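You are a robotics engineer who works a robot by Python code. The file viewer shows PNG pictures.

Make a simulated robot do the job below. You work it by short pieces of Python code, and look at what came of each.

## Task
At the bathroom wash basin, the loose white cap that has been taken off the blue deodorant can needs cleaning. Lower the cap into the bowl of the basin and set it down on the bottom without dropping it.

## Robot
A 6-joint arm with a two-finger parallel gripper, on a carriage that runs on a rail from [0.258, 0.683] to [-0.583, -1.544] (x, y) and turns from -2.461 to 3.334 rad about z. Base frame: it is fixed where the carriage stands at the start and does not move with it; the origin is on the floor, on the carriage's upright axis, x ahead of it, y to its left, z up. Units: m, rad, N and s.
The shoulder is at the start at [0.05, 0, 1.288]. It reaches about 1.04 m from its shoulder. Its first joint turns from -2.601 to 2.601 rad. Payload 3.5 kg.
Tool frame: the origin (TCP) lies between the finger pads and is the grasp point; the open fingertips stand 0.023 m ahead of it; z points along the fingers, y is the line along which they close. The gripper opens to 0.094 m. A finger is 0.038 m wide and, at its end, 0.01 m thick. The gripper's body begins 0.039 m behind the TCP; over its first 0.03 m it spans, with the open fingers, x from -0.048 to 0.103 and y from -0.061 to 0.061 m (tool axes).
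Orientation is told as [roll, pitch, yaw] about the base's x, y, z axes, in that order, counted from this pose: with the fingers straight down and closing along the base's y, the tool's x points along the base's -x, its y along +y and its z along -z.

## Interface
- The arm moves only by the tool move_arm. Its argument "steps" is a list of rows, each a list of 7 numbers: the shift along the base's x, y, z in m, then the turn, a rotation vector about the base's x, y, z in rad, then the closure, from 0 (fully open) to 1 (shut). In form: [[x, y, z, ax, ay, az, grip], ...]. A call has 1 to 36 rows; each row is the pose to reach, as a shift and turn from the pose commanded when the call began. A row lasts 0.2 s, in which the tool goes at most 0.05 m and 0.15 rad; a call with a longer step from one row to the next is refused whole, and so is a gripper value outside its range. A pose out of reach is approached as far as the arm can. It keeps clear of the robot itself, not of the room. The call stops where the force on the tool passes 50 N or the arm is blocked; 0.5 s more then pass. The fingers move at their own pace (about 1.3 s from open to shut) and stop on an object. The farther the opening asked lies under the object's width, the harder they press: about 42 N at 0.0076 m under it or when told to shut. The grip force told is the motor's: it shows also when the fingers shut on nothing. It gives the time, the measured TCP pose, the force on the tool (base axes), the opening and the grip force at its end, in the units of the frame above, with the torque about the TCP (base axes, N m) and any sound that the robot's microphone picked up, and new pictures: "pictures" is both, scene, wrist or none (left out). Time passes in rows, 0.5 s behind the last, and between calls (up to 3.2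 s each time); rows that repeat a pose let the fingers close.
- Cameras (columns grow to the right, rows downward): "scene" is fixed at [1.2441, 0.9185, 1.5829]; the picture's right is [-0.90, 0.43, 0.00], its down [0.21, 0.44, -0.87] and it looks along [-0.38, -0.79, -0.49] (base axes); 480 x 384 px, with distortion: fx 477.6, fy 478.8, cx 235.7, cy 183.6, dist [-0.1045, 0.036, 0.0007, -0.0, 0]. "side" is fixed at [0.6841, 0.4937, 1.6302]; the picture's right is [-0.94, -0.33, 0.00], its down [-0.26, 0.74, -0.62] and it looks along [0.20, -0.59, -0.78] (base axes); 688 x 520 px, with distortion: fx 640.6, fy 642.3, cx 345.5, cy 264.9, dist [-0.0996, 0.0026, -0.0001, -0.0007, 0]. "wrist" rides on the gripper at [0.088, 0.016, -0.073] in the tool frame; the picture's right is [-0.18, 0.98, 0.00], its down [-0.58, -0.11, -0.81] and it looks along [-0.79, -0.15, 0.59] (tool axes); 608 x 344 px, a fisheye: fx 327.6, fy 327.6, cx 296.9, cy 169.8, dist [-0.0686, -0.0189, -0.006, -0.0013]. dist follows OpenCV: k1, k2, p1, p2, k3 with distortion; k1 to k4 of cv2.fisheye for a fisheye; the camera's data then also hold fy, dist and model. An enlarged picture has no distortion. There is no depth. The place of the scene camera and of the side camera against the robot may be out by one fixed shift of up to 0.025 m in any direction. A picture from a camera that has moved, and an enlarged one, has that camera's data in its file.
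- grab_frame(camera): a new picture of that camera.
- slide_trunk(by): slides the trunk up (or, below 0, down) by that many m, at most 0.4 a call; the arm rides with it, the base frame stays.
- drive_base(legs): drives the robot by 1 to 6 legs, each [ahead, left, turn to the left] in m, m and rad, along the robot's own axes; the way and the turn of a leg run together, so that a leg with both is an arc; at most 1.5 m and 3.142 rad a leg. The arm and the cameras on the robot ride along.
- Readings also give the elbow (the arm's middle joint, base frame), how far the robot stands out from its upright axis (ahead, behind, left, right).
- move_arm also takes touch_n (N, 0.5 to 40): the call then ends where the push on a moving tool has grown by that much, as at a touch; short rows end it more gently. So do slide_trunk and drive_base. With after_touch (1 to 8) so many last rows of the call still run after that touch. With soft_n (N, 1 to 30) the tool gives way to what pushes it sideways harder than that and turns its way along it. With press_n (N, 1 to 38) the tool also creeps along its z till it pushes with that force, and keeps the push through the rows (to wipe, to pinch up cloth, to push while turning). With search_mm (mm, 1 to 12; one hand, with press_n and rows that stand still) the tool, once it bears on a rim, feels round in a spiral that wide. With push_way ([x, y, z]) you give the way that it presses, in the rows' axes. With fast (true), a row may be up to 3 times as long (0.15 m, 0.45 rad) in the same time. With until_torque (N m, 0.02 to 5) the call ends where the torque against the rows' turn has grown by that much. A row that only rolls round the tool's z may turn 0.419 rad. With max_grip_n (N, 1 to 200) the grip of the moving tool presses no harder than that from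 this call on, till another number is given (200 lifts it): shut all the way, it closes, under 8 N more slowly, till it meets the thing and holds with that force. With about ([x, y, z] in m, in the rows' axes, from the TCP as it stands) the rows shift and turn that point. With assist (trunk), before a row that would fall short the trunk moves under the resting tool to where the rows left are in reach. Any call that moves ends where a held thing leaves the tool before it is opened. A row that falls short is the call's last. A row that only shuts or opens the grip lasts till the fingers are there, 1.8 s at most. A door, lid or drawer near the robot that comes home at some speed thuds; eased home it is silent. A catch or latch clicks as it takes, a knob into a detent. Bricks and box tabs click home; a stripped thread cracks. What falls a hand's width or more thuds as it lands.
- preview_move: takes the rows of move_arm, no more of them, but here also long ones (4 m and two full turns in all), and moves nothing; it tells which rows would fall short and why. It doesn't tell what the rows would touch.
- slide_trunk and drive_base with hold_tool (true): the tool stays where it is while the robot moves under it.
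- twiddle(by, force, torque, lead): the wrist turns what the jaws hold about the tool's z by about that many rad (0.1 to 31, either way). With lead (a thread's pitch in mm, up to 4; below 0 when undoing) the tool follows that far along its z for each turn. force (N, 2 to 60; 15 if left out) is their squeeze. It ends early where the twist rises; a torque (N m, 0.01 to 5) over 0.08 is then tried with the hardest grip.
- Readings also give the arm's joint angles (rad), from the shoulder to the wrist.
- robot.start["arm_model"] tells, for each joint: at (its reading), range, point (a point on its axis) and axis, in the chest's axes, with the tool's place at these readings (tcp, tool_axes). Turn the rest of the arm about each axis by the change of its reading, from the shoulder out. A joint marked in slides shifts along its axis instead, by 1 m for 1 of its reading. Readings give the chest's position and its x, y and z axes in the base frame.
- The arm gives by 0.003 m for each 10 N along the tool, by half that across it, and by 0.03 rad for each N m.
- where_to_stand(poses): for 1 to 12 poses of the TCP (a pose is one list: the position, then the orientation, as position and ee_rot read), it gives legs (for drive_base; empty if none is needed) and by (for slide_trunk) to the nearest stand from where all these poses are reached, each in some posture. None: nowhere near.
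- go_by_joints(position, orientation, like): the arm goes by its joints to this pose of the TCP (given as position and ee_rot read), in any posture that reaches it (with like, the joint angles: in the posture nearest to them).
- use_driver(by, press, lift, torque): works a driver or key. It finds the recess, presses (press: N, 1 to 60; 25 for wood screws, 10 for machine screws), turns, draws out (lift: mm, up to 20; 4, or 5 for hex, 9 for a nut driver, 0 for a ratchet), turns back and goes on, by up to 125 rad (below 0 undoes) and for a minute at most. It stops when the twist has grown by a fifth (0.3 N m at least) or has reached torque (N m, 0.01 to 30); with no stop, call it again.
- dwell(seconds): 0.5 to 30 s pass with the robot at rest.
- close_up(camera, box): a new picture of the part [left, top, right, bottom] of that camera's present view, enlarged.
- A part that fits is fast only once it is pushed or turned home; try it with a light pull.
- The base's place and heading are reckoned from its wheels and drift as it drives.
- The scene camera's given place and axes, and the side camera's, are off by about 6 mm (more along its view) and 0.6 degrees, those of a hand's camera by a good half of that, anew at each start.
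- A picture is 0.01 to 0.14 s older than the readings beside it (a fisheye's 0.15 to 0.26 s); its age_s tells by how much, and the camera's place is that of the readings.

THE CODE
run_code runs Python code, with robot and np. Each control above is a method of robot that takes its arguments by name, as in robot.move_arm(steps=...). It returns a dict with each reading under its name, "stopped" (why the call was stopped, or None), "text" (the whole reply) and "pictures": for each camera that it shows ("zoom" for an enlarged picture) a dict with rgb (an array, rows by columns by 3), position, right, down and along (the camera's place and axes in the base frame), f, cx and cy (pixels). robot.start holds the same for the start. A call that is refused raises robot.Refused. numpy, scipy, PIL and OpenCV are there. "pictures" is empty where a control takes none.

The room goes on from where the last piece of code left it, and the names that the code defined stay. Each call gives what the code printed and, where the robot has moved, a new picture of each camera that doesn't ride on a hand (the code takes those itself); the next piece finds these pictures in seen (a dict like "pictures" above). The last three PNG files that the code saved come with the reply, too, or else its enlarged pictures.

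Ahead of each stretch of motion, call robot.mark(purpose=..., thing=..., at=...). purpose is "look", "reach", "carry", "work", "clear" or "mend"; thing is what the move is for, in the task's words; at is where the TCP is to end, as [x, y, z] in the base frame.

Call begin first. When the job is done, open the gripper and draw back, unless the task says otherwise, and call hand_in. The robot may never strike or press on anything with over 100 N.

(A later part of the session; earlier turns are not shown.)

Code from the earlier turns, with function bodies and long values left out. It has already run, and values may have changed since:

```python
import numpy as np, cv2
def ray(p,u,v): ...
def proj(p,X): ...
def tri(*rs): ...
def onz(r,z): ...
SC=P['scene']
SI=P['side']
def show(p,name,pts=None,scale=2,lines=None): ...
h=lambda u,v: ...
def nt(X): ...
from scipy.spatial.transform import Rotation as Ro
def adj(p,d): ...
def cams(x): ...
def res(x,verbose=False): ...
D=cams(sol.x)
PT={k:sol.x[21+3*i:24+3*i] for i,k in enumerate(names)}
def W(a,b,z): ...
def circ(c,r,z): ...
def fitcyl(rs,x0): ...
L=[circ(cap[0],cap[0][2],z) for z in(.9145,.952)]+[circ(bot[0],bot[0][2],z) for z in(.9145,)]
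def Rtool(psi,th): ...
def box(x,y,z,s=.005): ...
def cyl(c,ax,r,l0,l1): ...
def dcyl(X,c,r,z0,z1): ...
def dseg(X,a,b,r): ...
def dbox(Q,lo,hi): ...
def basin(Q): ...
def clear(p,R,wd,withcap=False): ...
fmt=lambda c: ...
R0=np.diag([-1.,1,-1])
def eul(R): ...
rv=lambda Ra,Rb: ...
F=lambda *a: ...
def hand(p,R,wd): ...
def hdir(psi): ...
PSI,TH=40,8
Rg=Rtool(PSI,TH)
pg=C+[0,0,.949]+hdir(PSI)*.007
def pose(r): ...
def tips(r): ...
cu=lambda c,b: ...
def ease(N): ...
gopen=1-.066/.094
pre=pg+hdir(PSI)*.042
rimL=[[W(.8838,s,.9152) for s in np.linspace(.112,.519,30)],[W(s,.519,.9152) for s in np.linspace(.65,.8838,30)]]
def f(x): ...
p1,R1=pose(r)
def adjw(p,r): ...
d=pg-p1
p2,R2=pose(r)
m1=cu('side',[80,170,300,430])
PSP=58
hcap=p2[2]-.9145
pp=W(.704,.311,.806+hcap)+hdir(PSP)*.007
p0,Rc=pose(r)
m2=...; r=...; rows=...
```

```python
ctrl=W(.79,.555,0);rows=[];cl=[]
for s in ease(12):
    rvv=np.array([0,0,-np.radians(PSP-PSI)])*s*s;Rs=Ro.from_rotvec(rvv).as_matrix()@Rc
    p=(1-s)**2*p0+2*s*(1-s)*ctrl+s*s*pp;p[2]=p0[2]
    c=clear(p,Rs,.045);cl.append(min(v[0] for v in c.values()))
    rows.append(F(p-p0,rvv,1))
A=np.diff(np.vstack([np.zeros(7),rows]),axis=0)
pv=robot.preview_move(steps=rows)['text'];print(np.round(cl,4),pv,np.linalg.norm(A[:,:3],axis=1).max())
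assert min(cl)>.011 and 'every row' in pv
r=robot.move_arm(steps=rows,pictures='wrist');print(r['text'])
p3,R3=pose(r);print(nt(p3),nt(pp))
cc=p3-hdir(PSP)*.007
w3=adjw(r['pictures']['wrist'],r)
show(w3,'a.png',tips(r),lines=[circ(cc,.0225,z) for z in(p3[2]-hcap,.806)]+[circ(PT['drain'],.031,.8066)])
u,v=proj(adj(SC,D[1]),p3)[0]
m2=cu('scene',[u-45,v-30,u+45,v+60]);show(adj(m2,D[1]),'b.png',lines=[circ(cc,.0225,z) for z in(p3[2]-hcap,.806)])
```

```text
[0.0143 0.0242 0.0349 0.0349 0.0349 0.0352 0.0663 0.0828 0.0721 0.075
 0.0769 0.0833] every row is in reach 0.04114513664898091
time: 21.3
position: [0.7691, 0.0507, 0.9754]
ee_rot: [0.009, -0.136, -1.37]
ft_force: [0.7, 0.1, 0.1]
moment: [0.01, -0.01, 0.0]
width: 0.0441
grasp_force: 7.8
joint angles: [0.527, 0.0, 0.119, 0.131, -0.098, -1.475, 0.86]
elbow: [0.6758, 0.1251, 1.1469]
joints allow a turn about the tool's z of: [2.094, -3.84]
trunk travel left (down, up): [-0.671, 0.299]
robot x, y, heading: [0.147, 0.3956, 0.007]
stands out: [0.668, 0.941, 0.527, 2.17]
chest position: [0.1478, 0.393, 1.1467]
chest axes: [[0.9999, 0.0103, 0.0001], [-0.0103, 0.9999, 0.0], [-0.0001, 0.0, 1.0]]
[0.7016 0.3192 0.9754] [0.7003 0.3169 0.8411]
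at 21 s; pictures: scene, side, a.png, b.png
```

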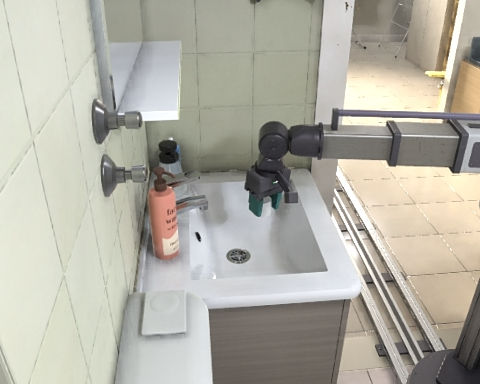

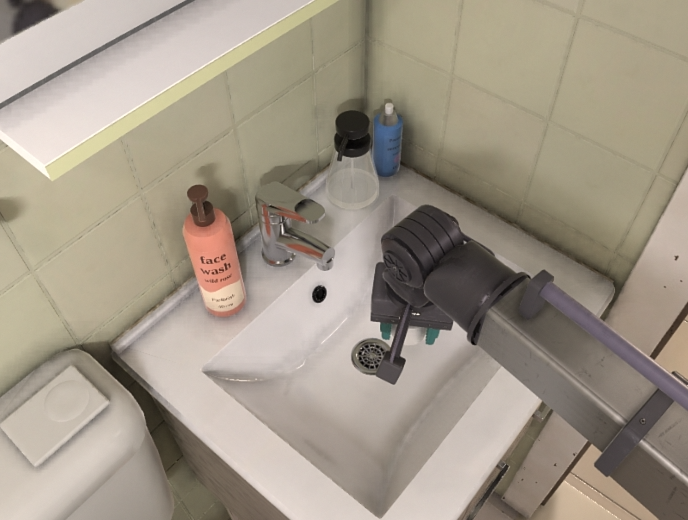

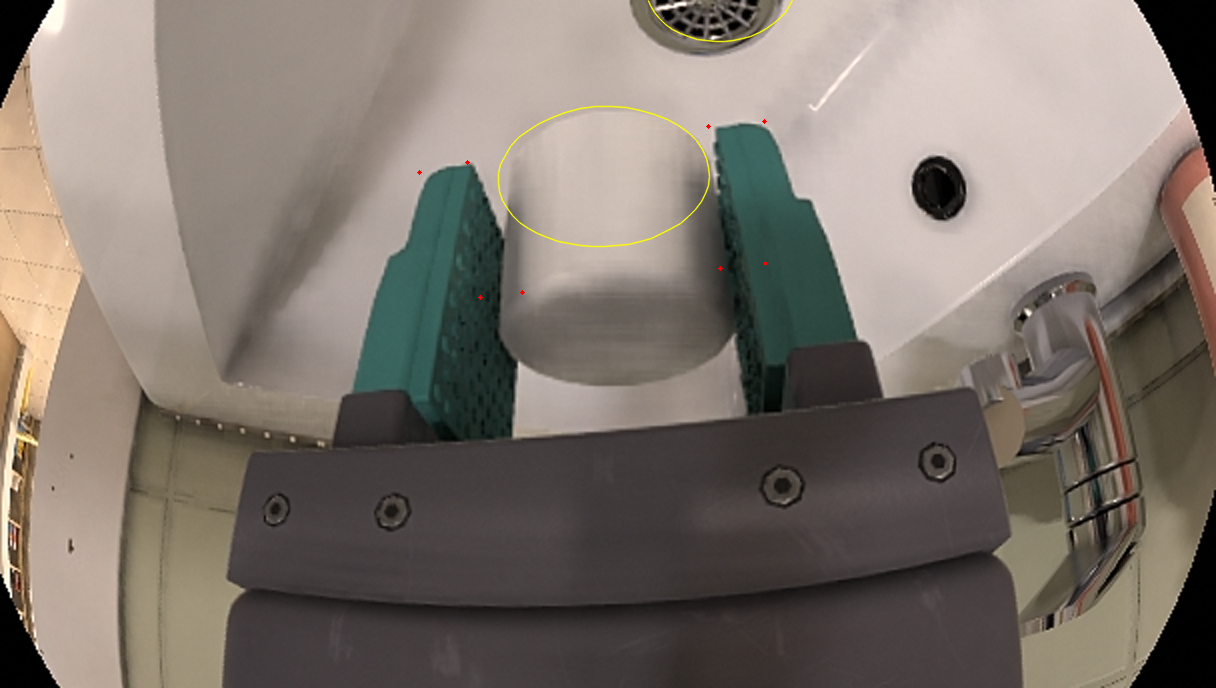

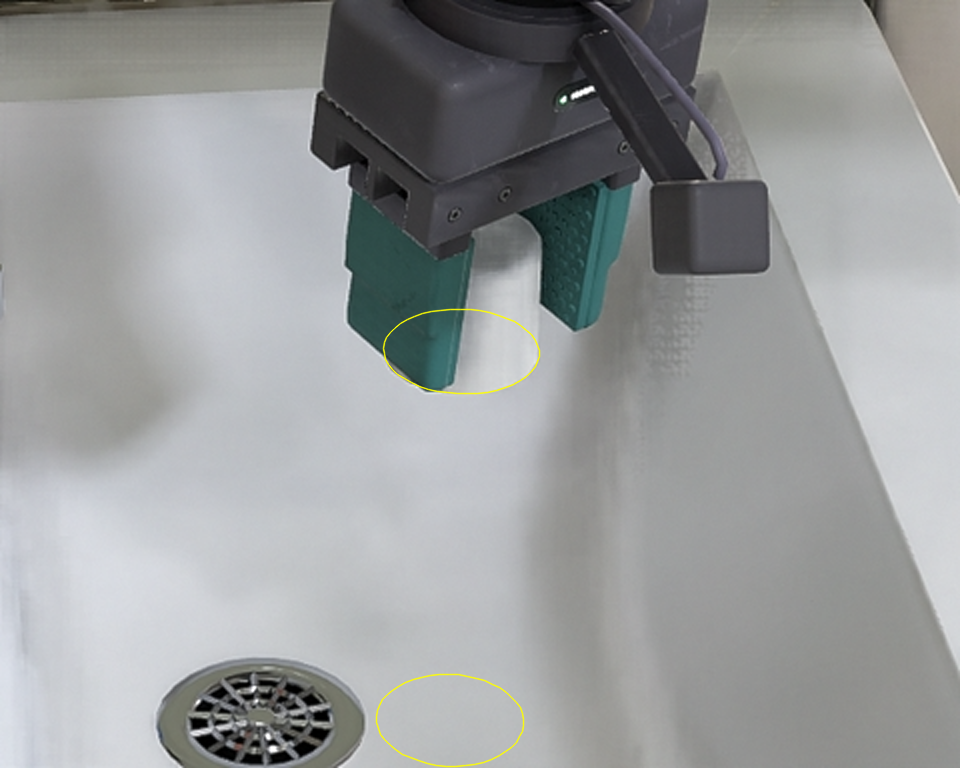

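```python
r=robot.slide_trunk(by=-.118);print(r['text'])
if not r['stopped'] and abs(r['ft_force'][2])<2:
    r=robot.slide_trunk(by=-.024,touch_n=2.0);print(r['text'])
p4,R4=pose(r);print(nt(p4),'cap bottom',p4[2]-hcap)
w4=robot.grab_frame(camera='wrist')['pictures']['wrist'];show(w4,'a.png')
u,v=proj(adj(SC,D[1]),p4)[0]
m2=cu('scene',[u-45,v-40,u+45,v+32]);show(m2,'b.png')
u,v=proj(adj(SI,D[0]),p4)[0]
m1=cu('side',[u-70,v-50,u+70,v+55]);show(m1,'c.png')
```

```text
time: 23.2
position: [0.769, 0.0495, 0.8558]
ee_rot: [-0.001, -0.139, -1.371]
ft_force: [-0.9, 0.0, 0.3]
moment: [-0.03, 0.0, -0.01]
width: 0.0441
grasp_force: 8.6
joint angles: [0.525, 0.0, 0.119, 0.131, -0.106, -1.48, 0.86]
elbow: [0.6784, 0.1237, 1.0267]
trunk travel left (down, up): [-0.553, 0.417]
robot x, y, heading: [0.147, 0.3956, 0.007]
stands out: [0.668, 0.941, 0.527, 2.17]
chest position: [0.1473, 0.3937, 1.0276]
chest axes: [[0.9999, 0.0102, 0.0], [-0.0102, 0.9999, 0.0], [0.0, 0.0, 1.0]]
time: 24.8
position: [0.7694, 0.051, 0.8464]
ee_rot: [-0.001, -0.139, -1.369]
ft_force: [-1.2, 0.4, 0.2]
moment: [0.01, -0.02, -0.02]
width: 0.044
grasp_force: 8.4
joint angles: [0.525, 0.0, 0.119, 0.131, -0.106, -1.48, 0.86]
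elbow: [0.6769, 0.1263, 1.0139]
trunk travel left (down, up): [-0.541, 0.429]
robot x, y, heading: [0.147, 0.3956, 0.007]
stands out: [0.668, 0.941, 0.527, 2.17]
chest position: [0.1481, 0.3944, 1.0166]
chest axes: [[0.9999, 0.0102, 0.0002], [-0.0102, 0.9999, -0.0001], [-0.0002, 0.0001, 1.0]]
stopped: the force on the tool changed by as much as was asked; the commanded pose is now the measured one
[0.7018 0.3195 0.8464] cap bottom 0.8113
at 25 s; pictures: scene, side, a.png, b.png, c.png
```

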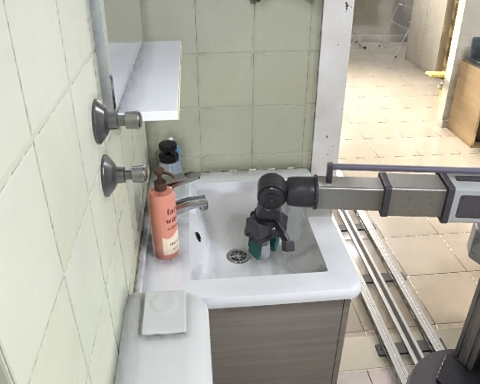

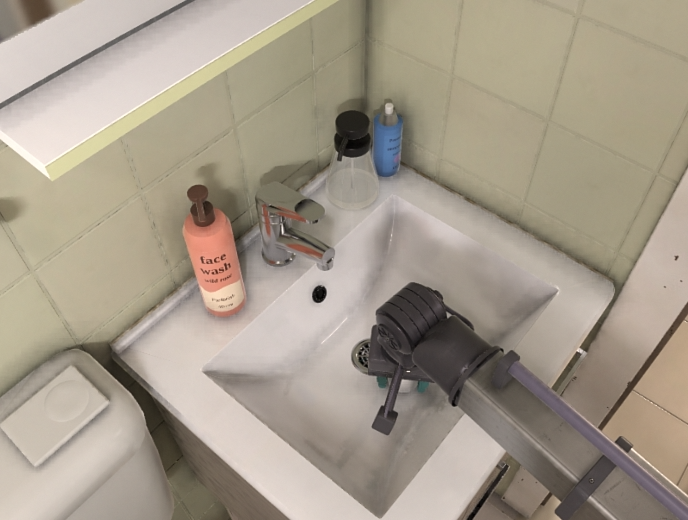

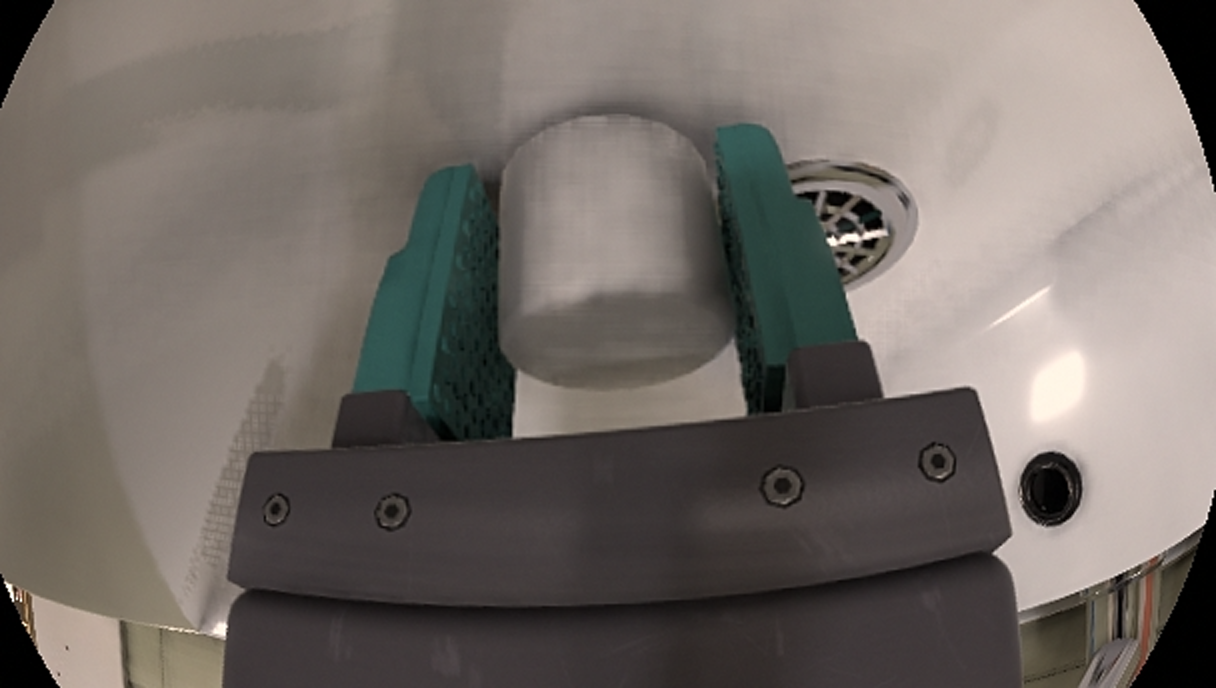

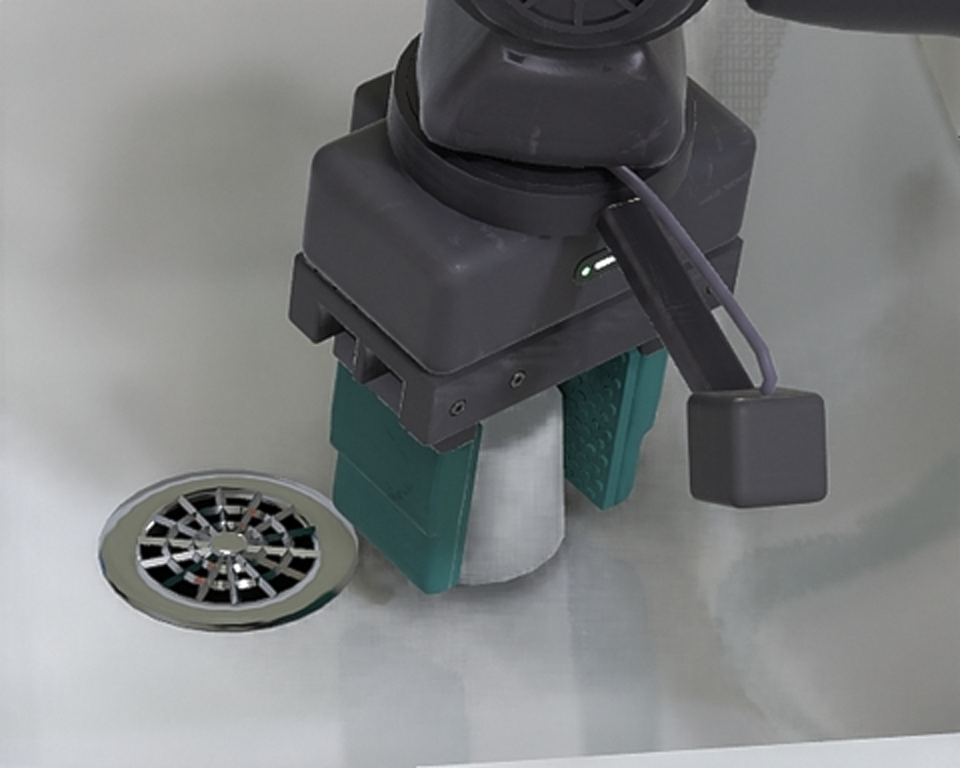

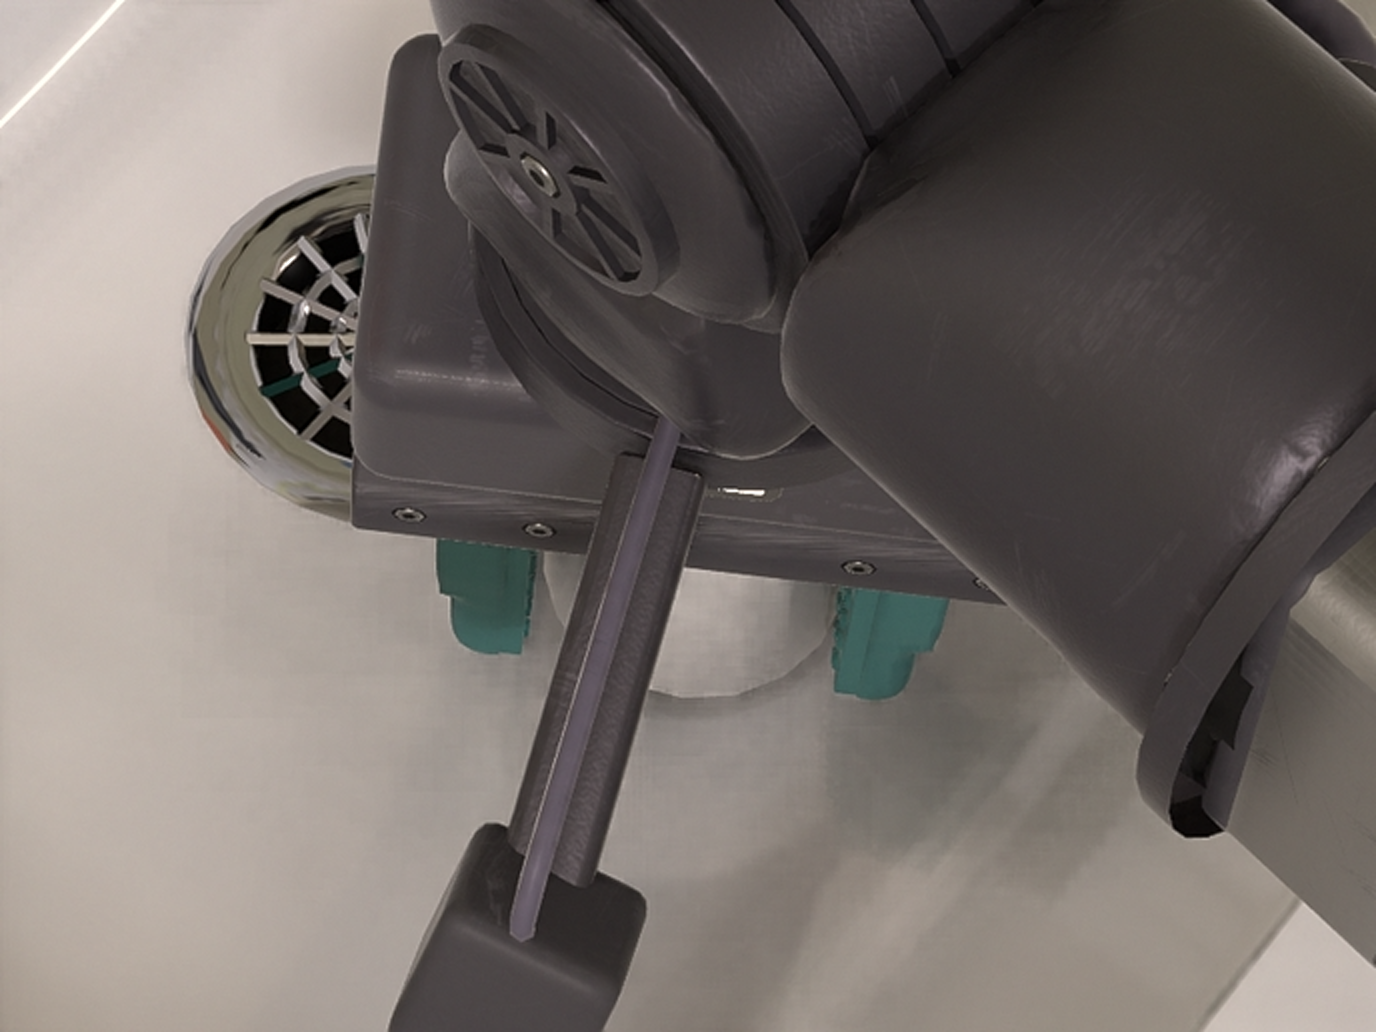

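```python
robot.mark(purpose='clear',thing='white cap',at=F(p4+[0,0,.18]))
r=robot.move_arm(steps=[[0,0,0,0,0,0,1-.07/.094]],pictures='wrist');print(r['text'])
show(r['pictures']['wrist'],'a.png')
assert r['width']>.06
r=robot.slide_trunk(by=.18);print(r['text'])
cc=np.r_[(p4-hdir(PSP)*.007)[:2],.825]
u,v=proj(adj(SC,D[1]),cc)[0]
m2=cu('scene',[u-45,v-40,u+45,v+32]);show(m2,'b.png')
m1=cu('side',[150,90,620,445]);show(adj(m1,D[0]),'c.png',lines=L[2:])
```

```text
time: 25.5
position: [0.7767, 0.054, 0.8465]
ee_rot: [0.001, -0.139, -1.371]
ft_force: [27.0, 1.9, 16.8]
mean force: [12.39, 0.24, 7.48]
moment: [0.13, 0.07, -0.15]
width: 0.0666
grasp_force: 0.0
joint angles: [0.52, 0.0, 0.12, 0.134, -0.103, -1.478, 0.867]
elbow: [0.6838, 0.1235, 1.0152]
joints allow a turn about the tool's z of: [2.094, -3.84]
trunk travel left (down, up): [-0.541, 0.429]
robot x, y, heading: [0.147, 0.3957, 0.007]
stands out: [0.675, 0.943, 0.527, 2.17]
chest position: [0.1498, 0.3946, 1.0171]
chest axes: [[0.9999, 0.0111, -0.0007], [-0.0111, 0.9999, -0.0005], [0.0007, 0.0005, 1.0]]
time: 27.9
position: [0.7685, 0.0517, 1.0275]
ee_rot: [-0.001, -0.139, -1.369]
ft_force: [0.3, 1.6, -0.1]
moment: [0.03, 0.0, -0.02]
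width: 0.0701
grasp_force: 0.0
joint angles: [0.525, 0.0, 0.119, 0.131, -0.106, -1.48, 0.862]
elbow: [0.6756, 0.1235, 1.1935]
trunk travel left (down, up): [-0.721, 0.249]
robot x, y, heading: [0.147, 0.3956, 0.007]
stands out: [0.669, 0.941, 0.527, 2.17]
chest position: [0.1484, 0.3926, 1.1976]
chest axes: [[0.9999, 0.0102, 0.0001], [-0.0102, 0.9999, 0.0], [-0.0001, 0.0, 1.0]]
at 28 s; pictures: scene, side, a.png, b.png, c.png
```

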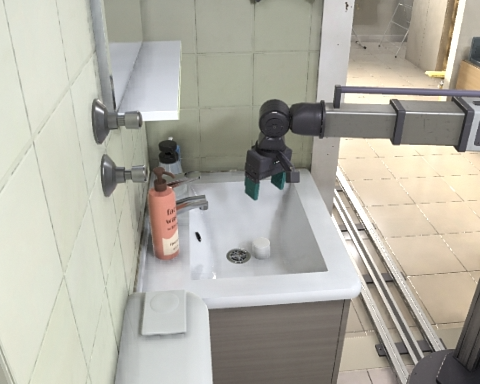

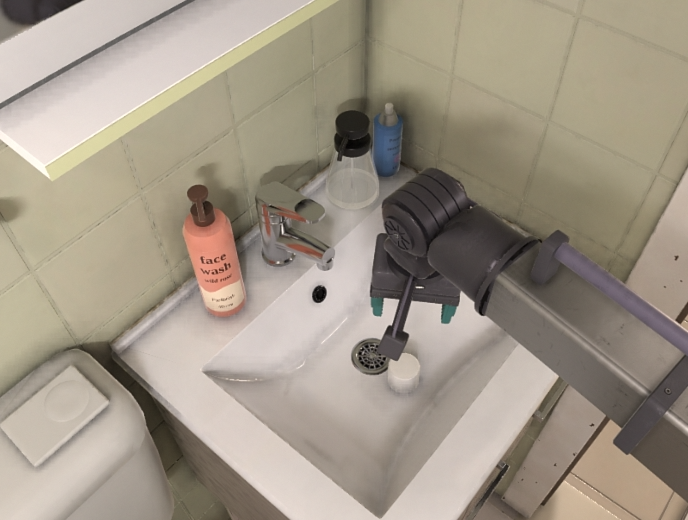

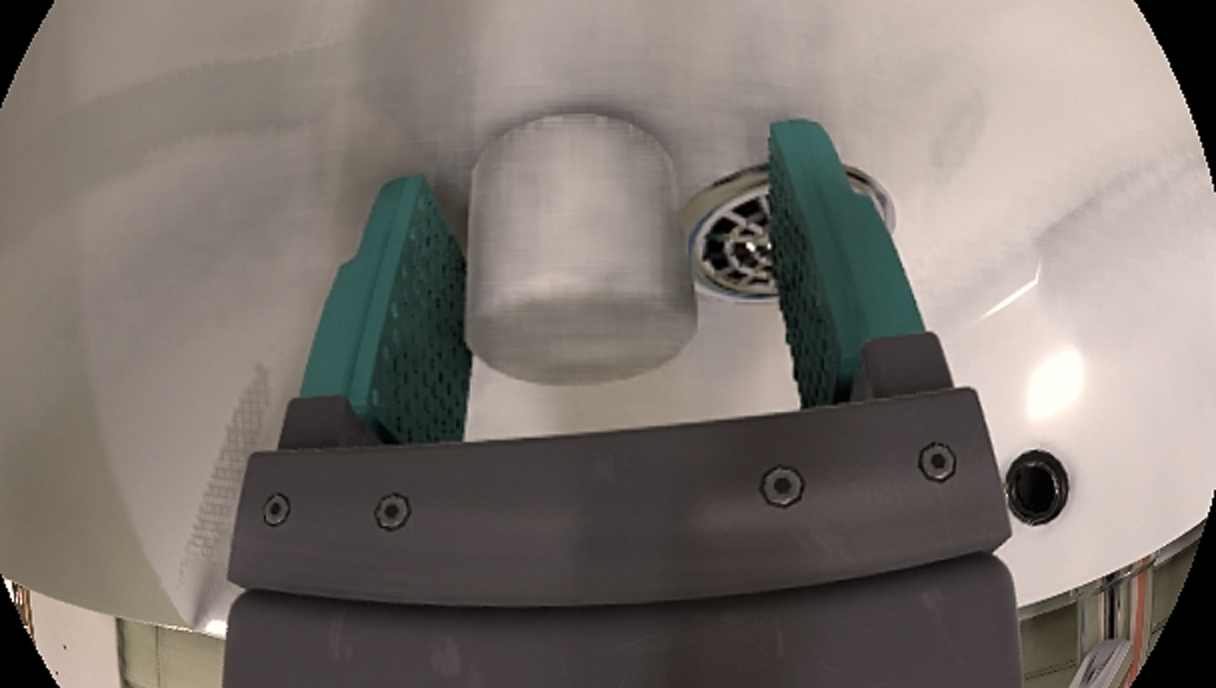

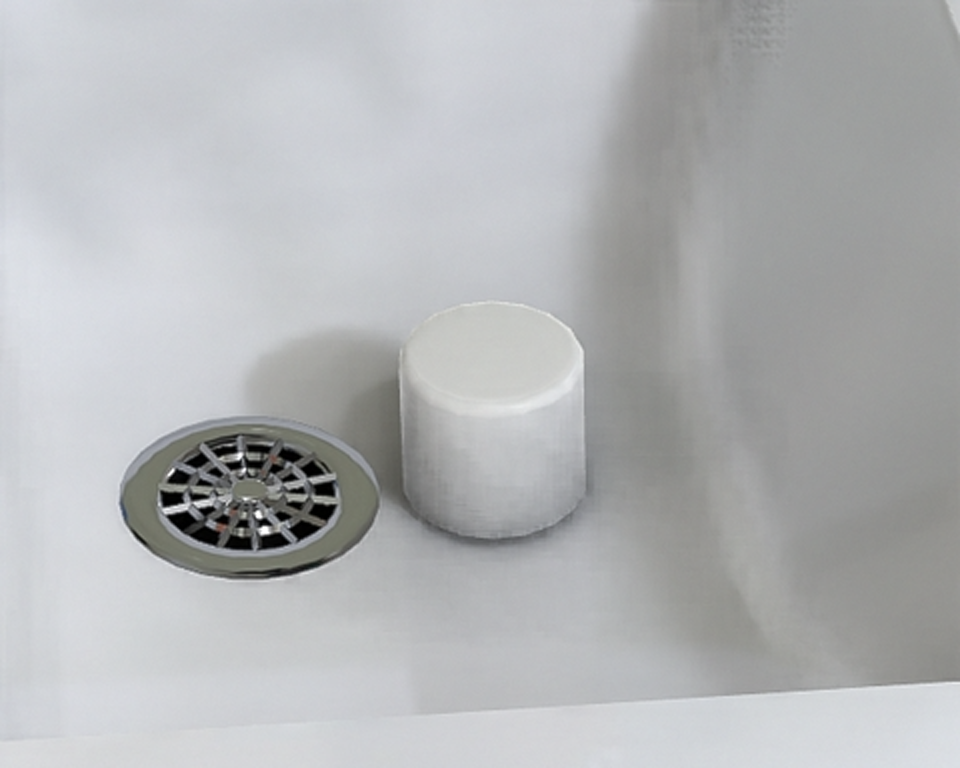

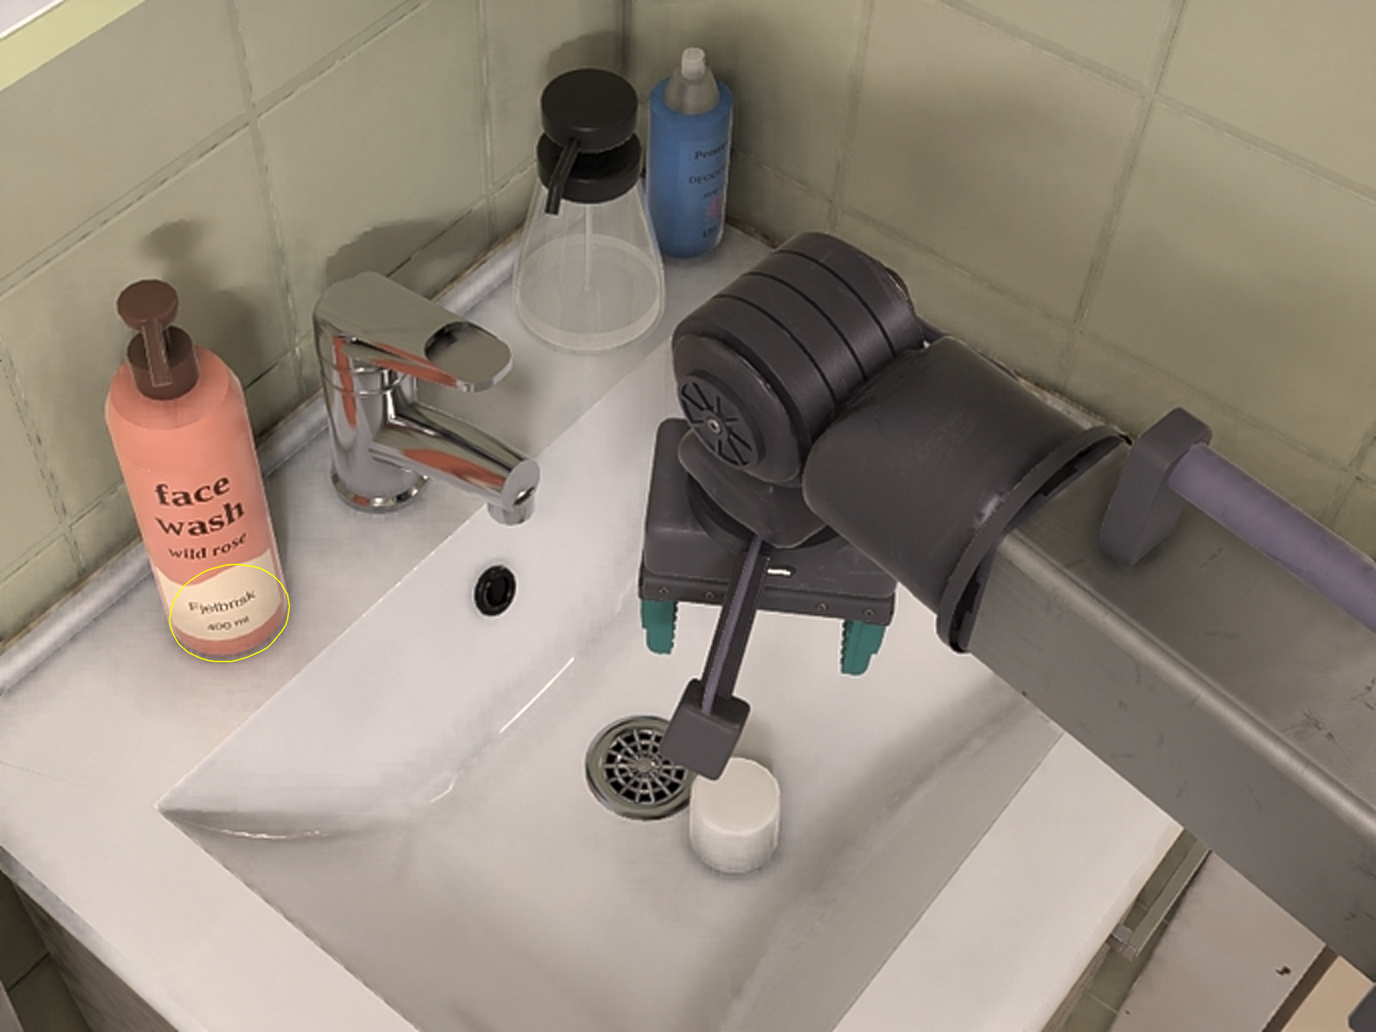

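```python
X=tri(ray(adj(m2,D[1]),*h(492,353)),ray(adj(m1,D[0]),*h(736,796)))
print(X,nt(X[0]),'bottom',X[0][2]-.0375,'drain',nt(PT['drain']))
```

```text
(array([0.77  , 0.0443, 0.8486]), [0.0, 0.0]) [0.7047 0.3135 0.8486] bottom 0.8111 drain [0.7628 0.3103 0.8066]
at 28 s; pictures: none, as the robot has not moved
```

Request:
hand_in()

```text
Handed in.
```

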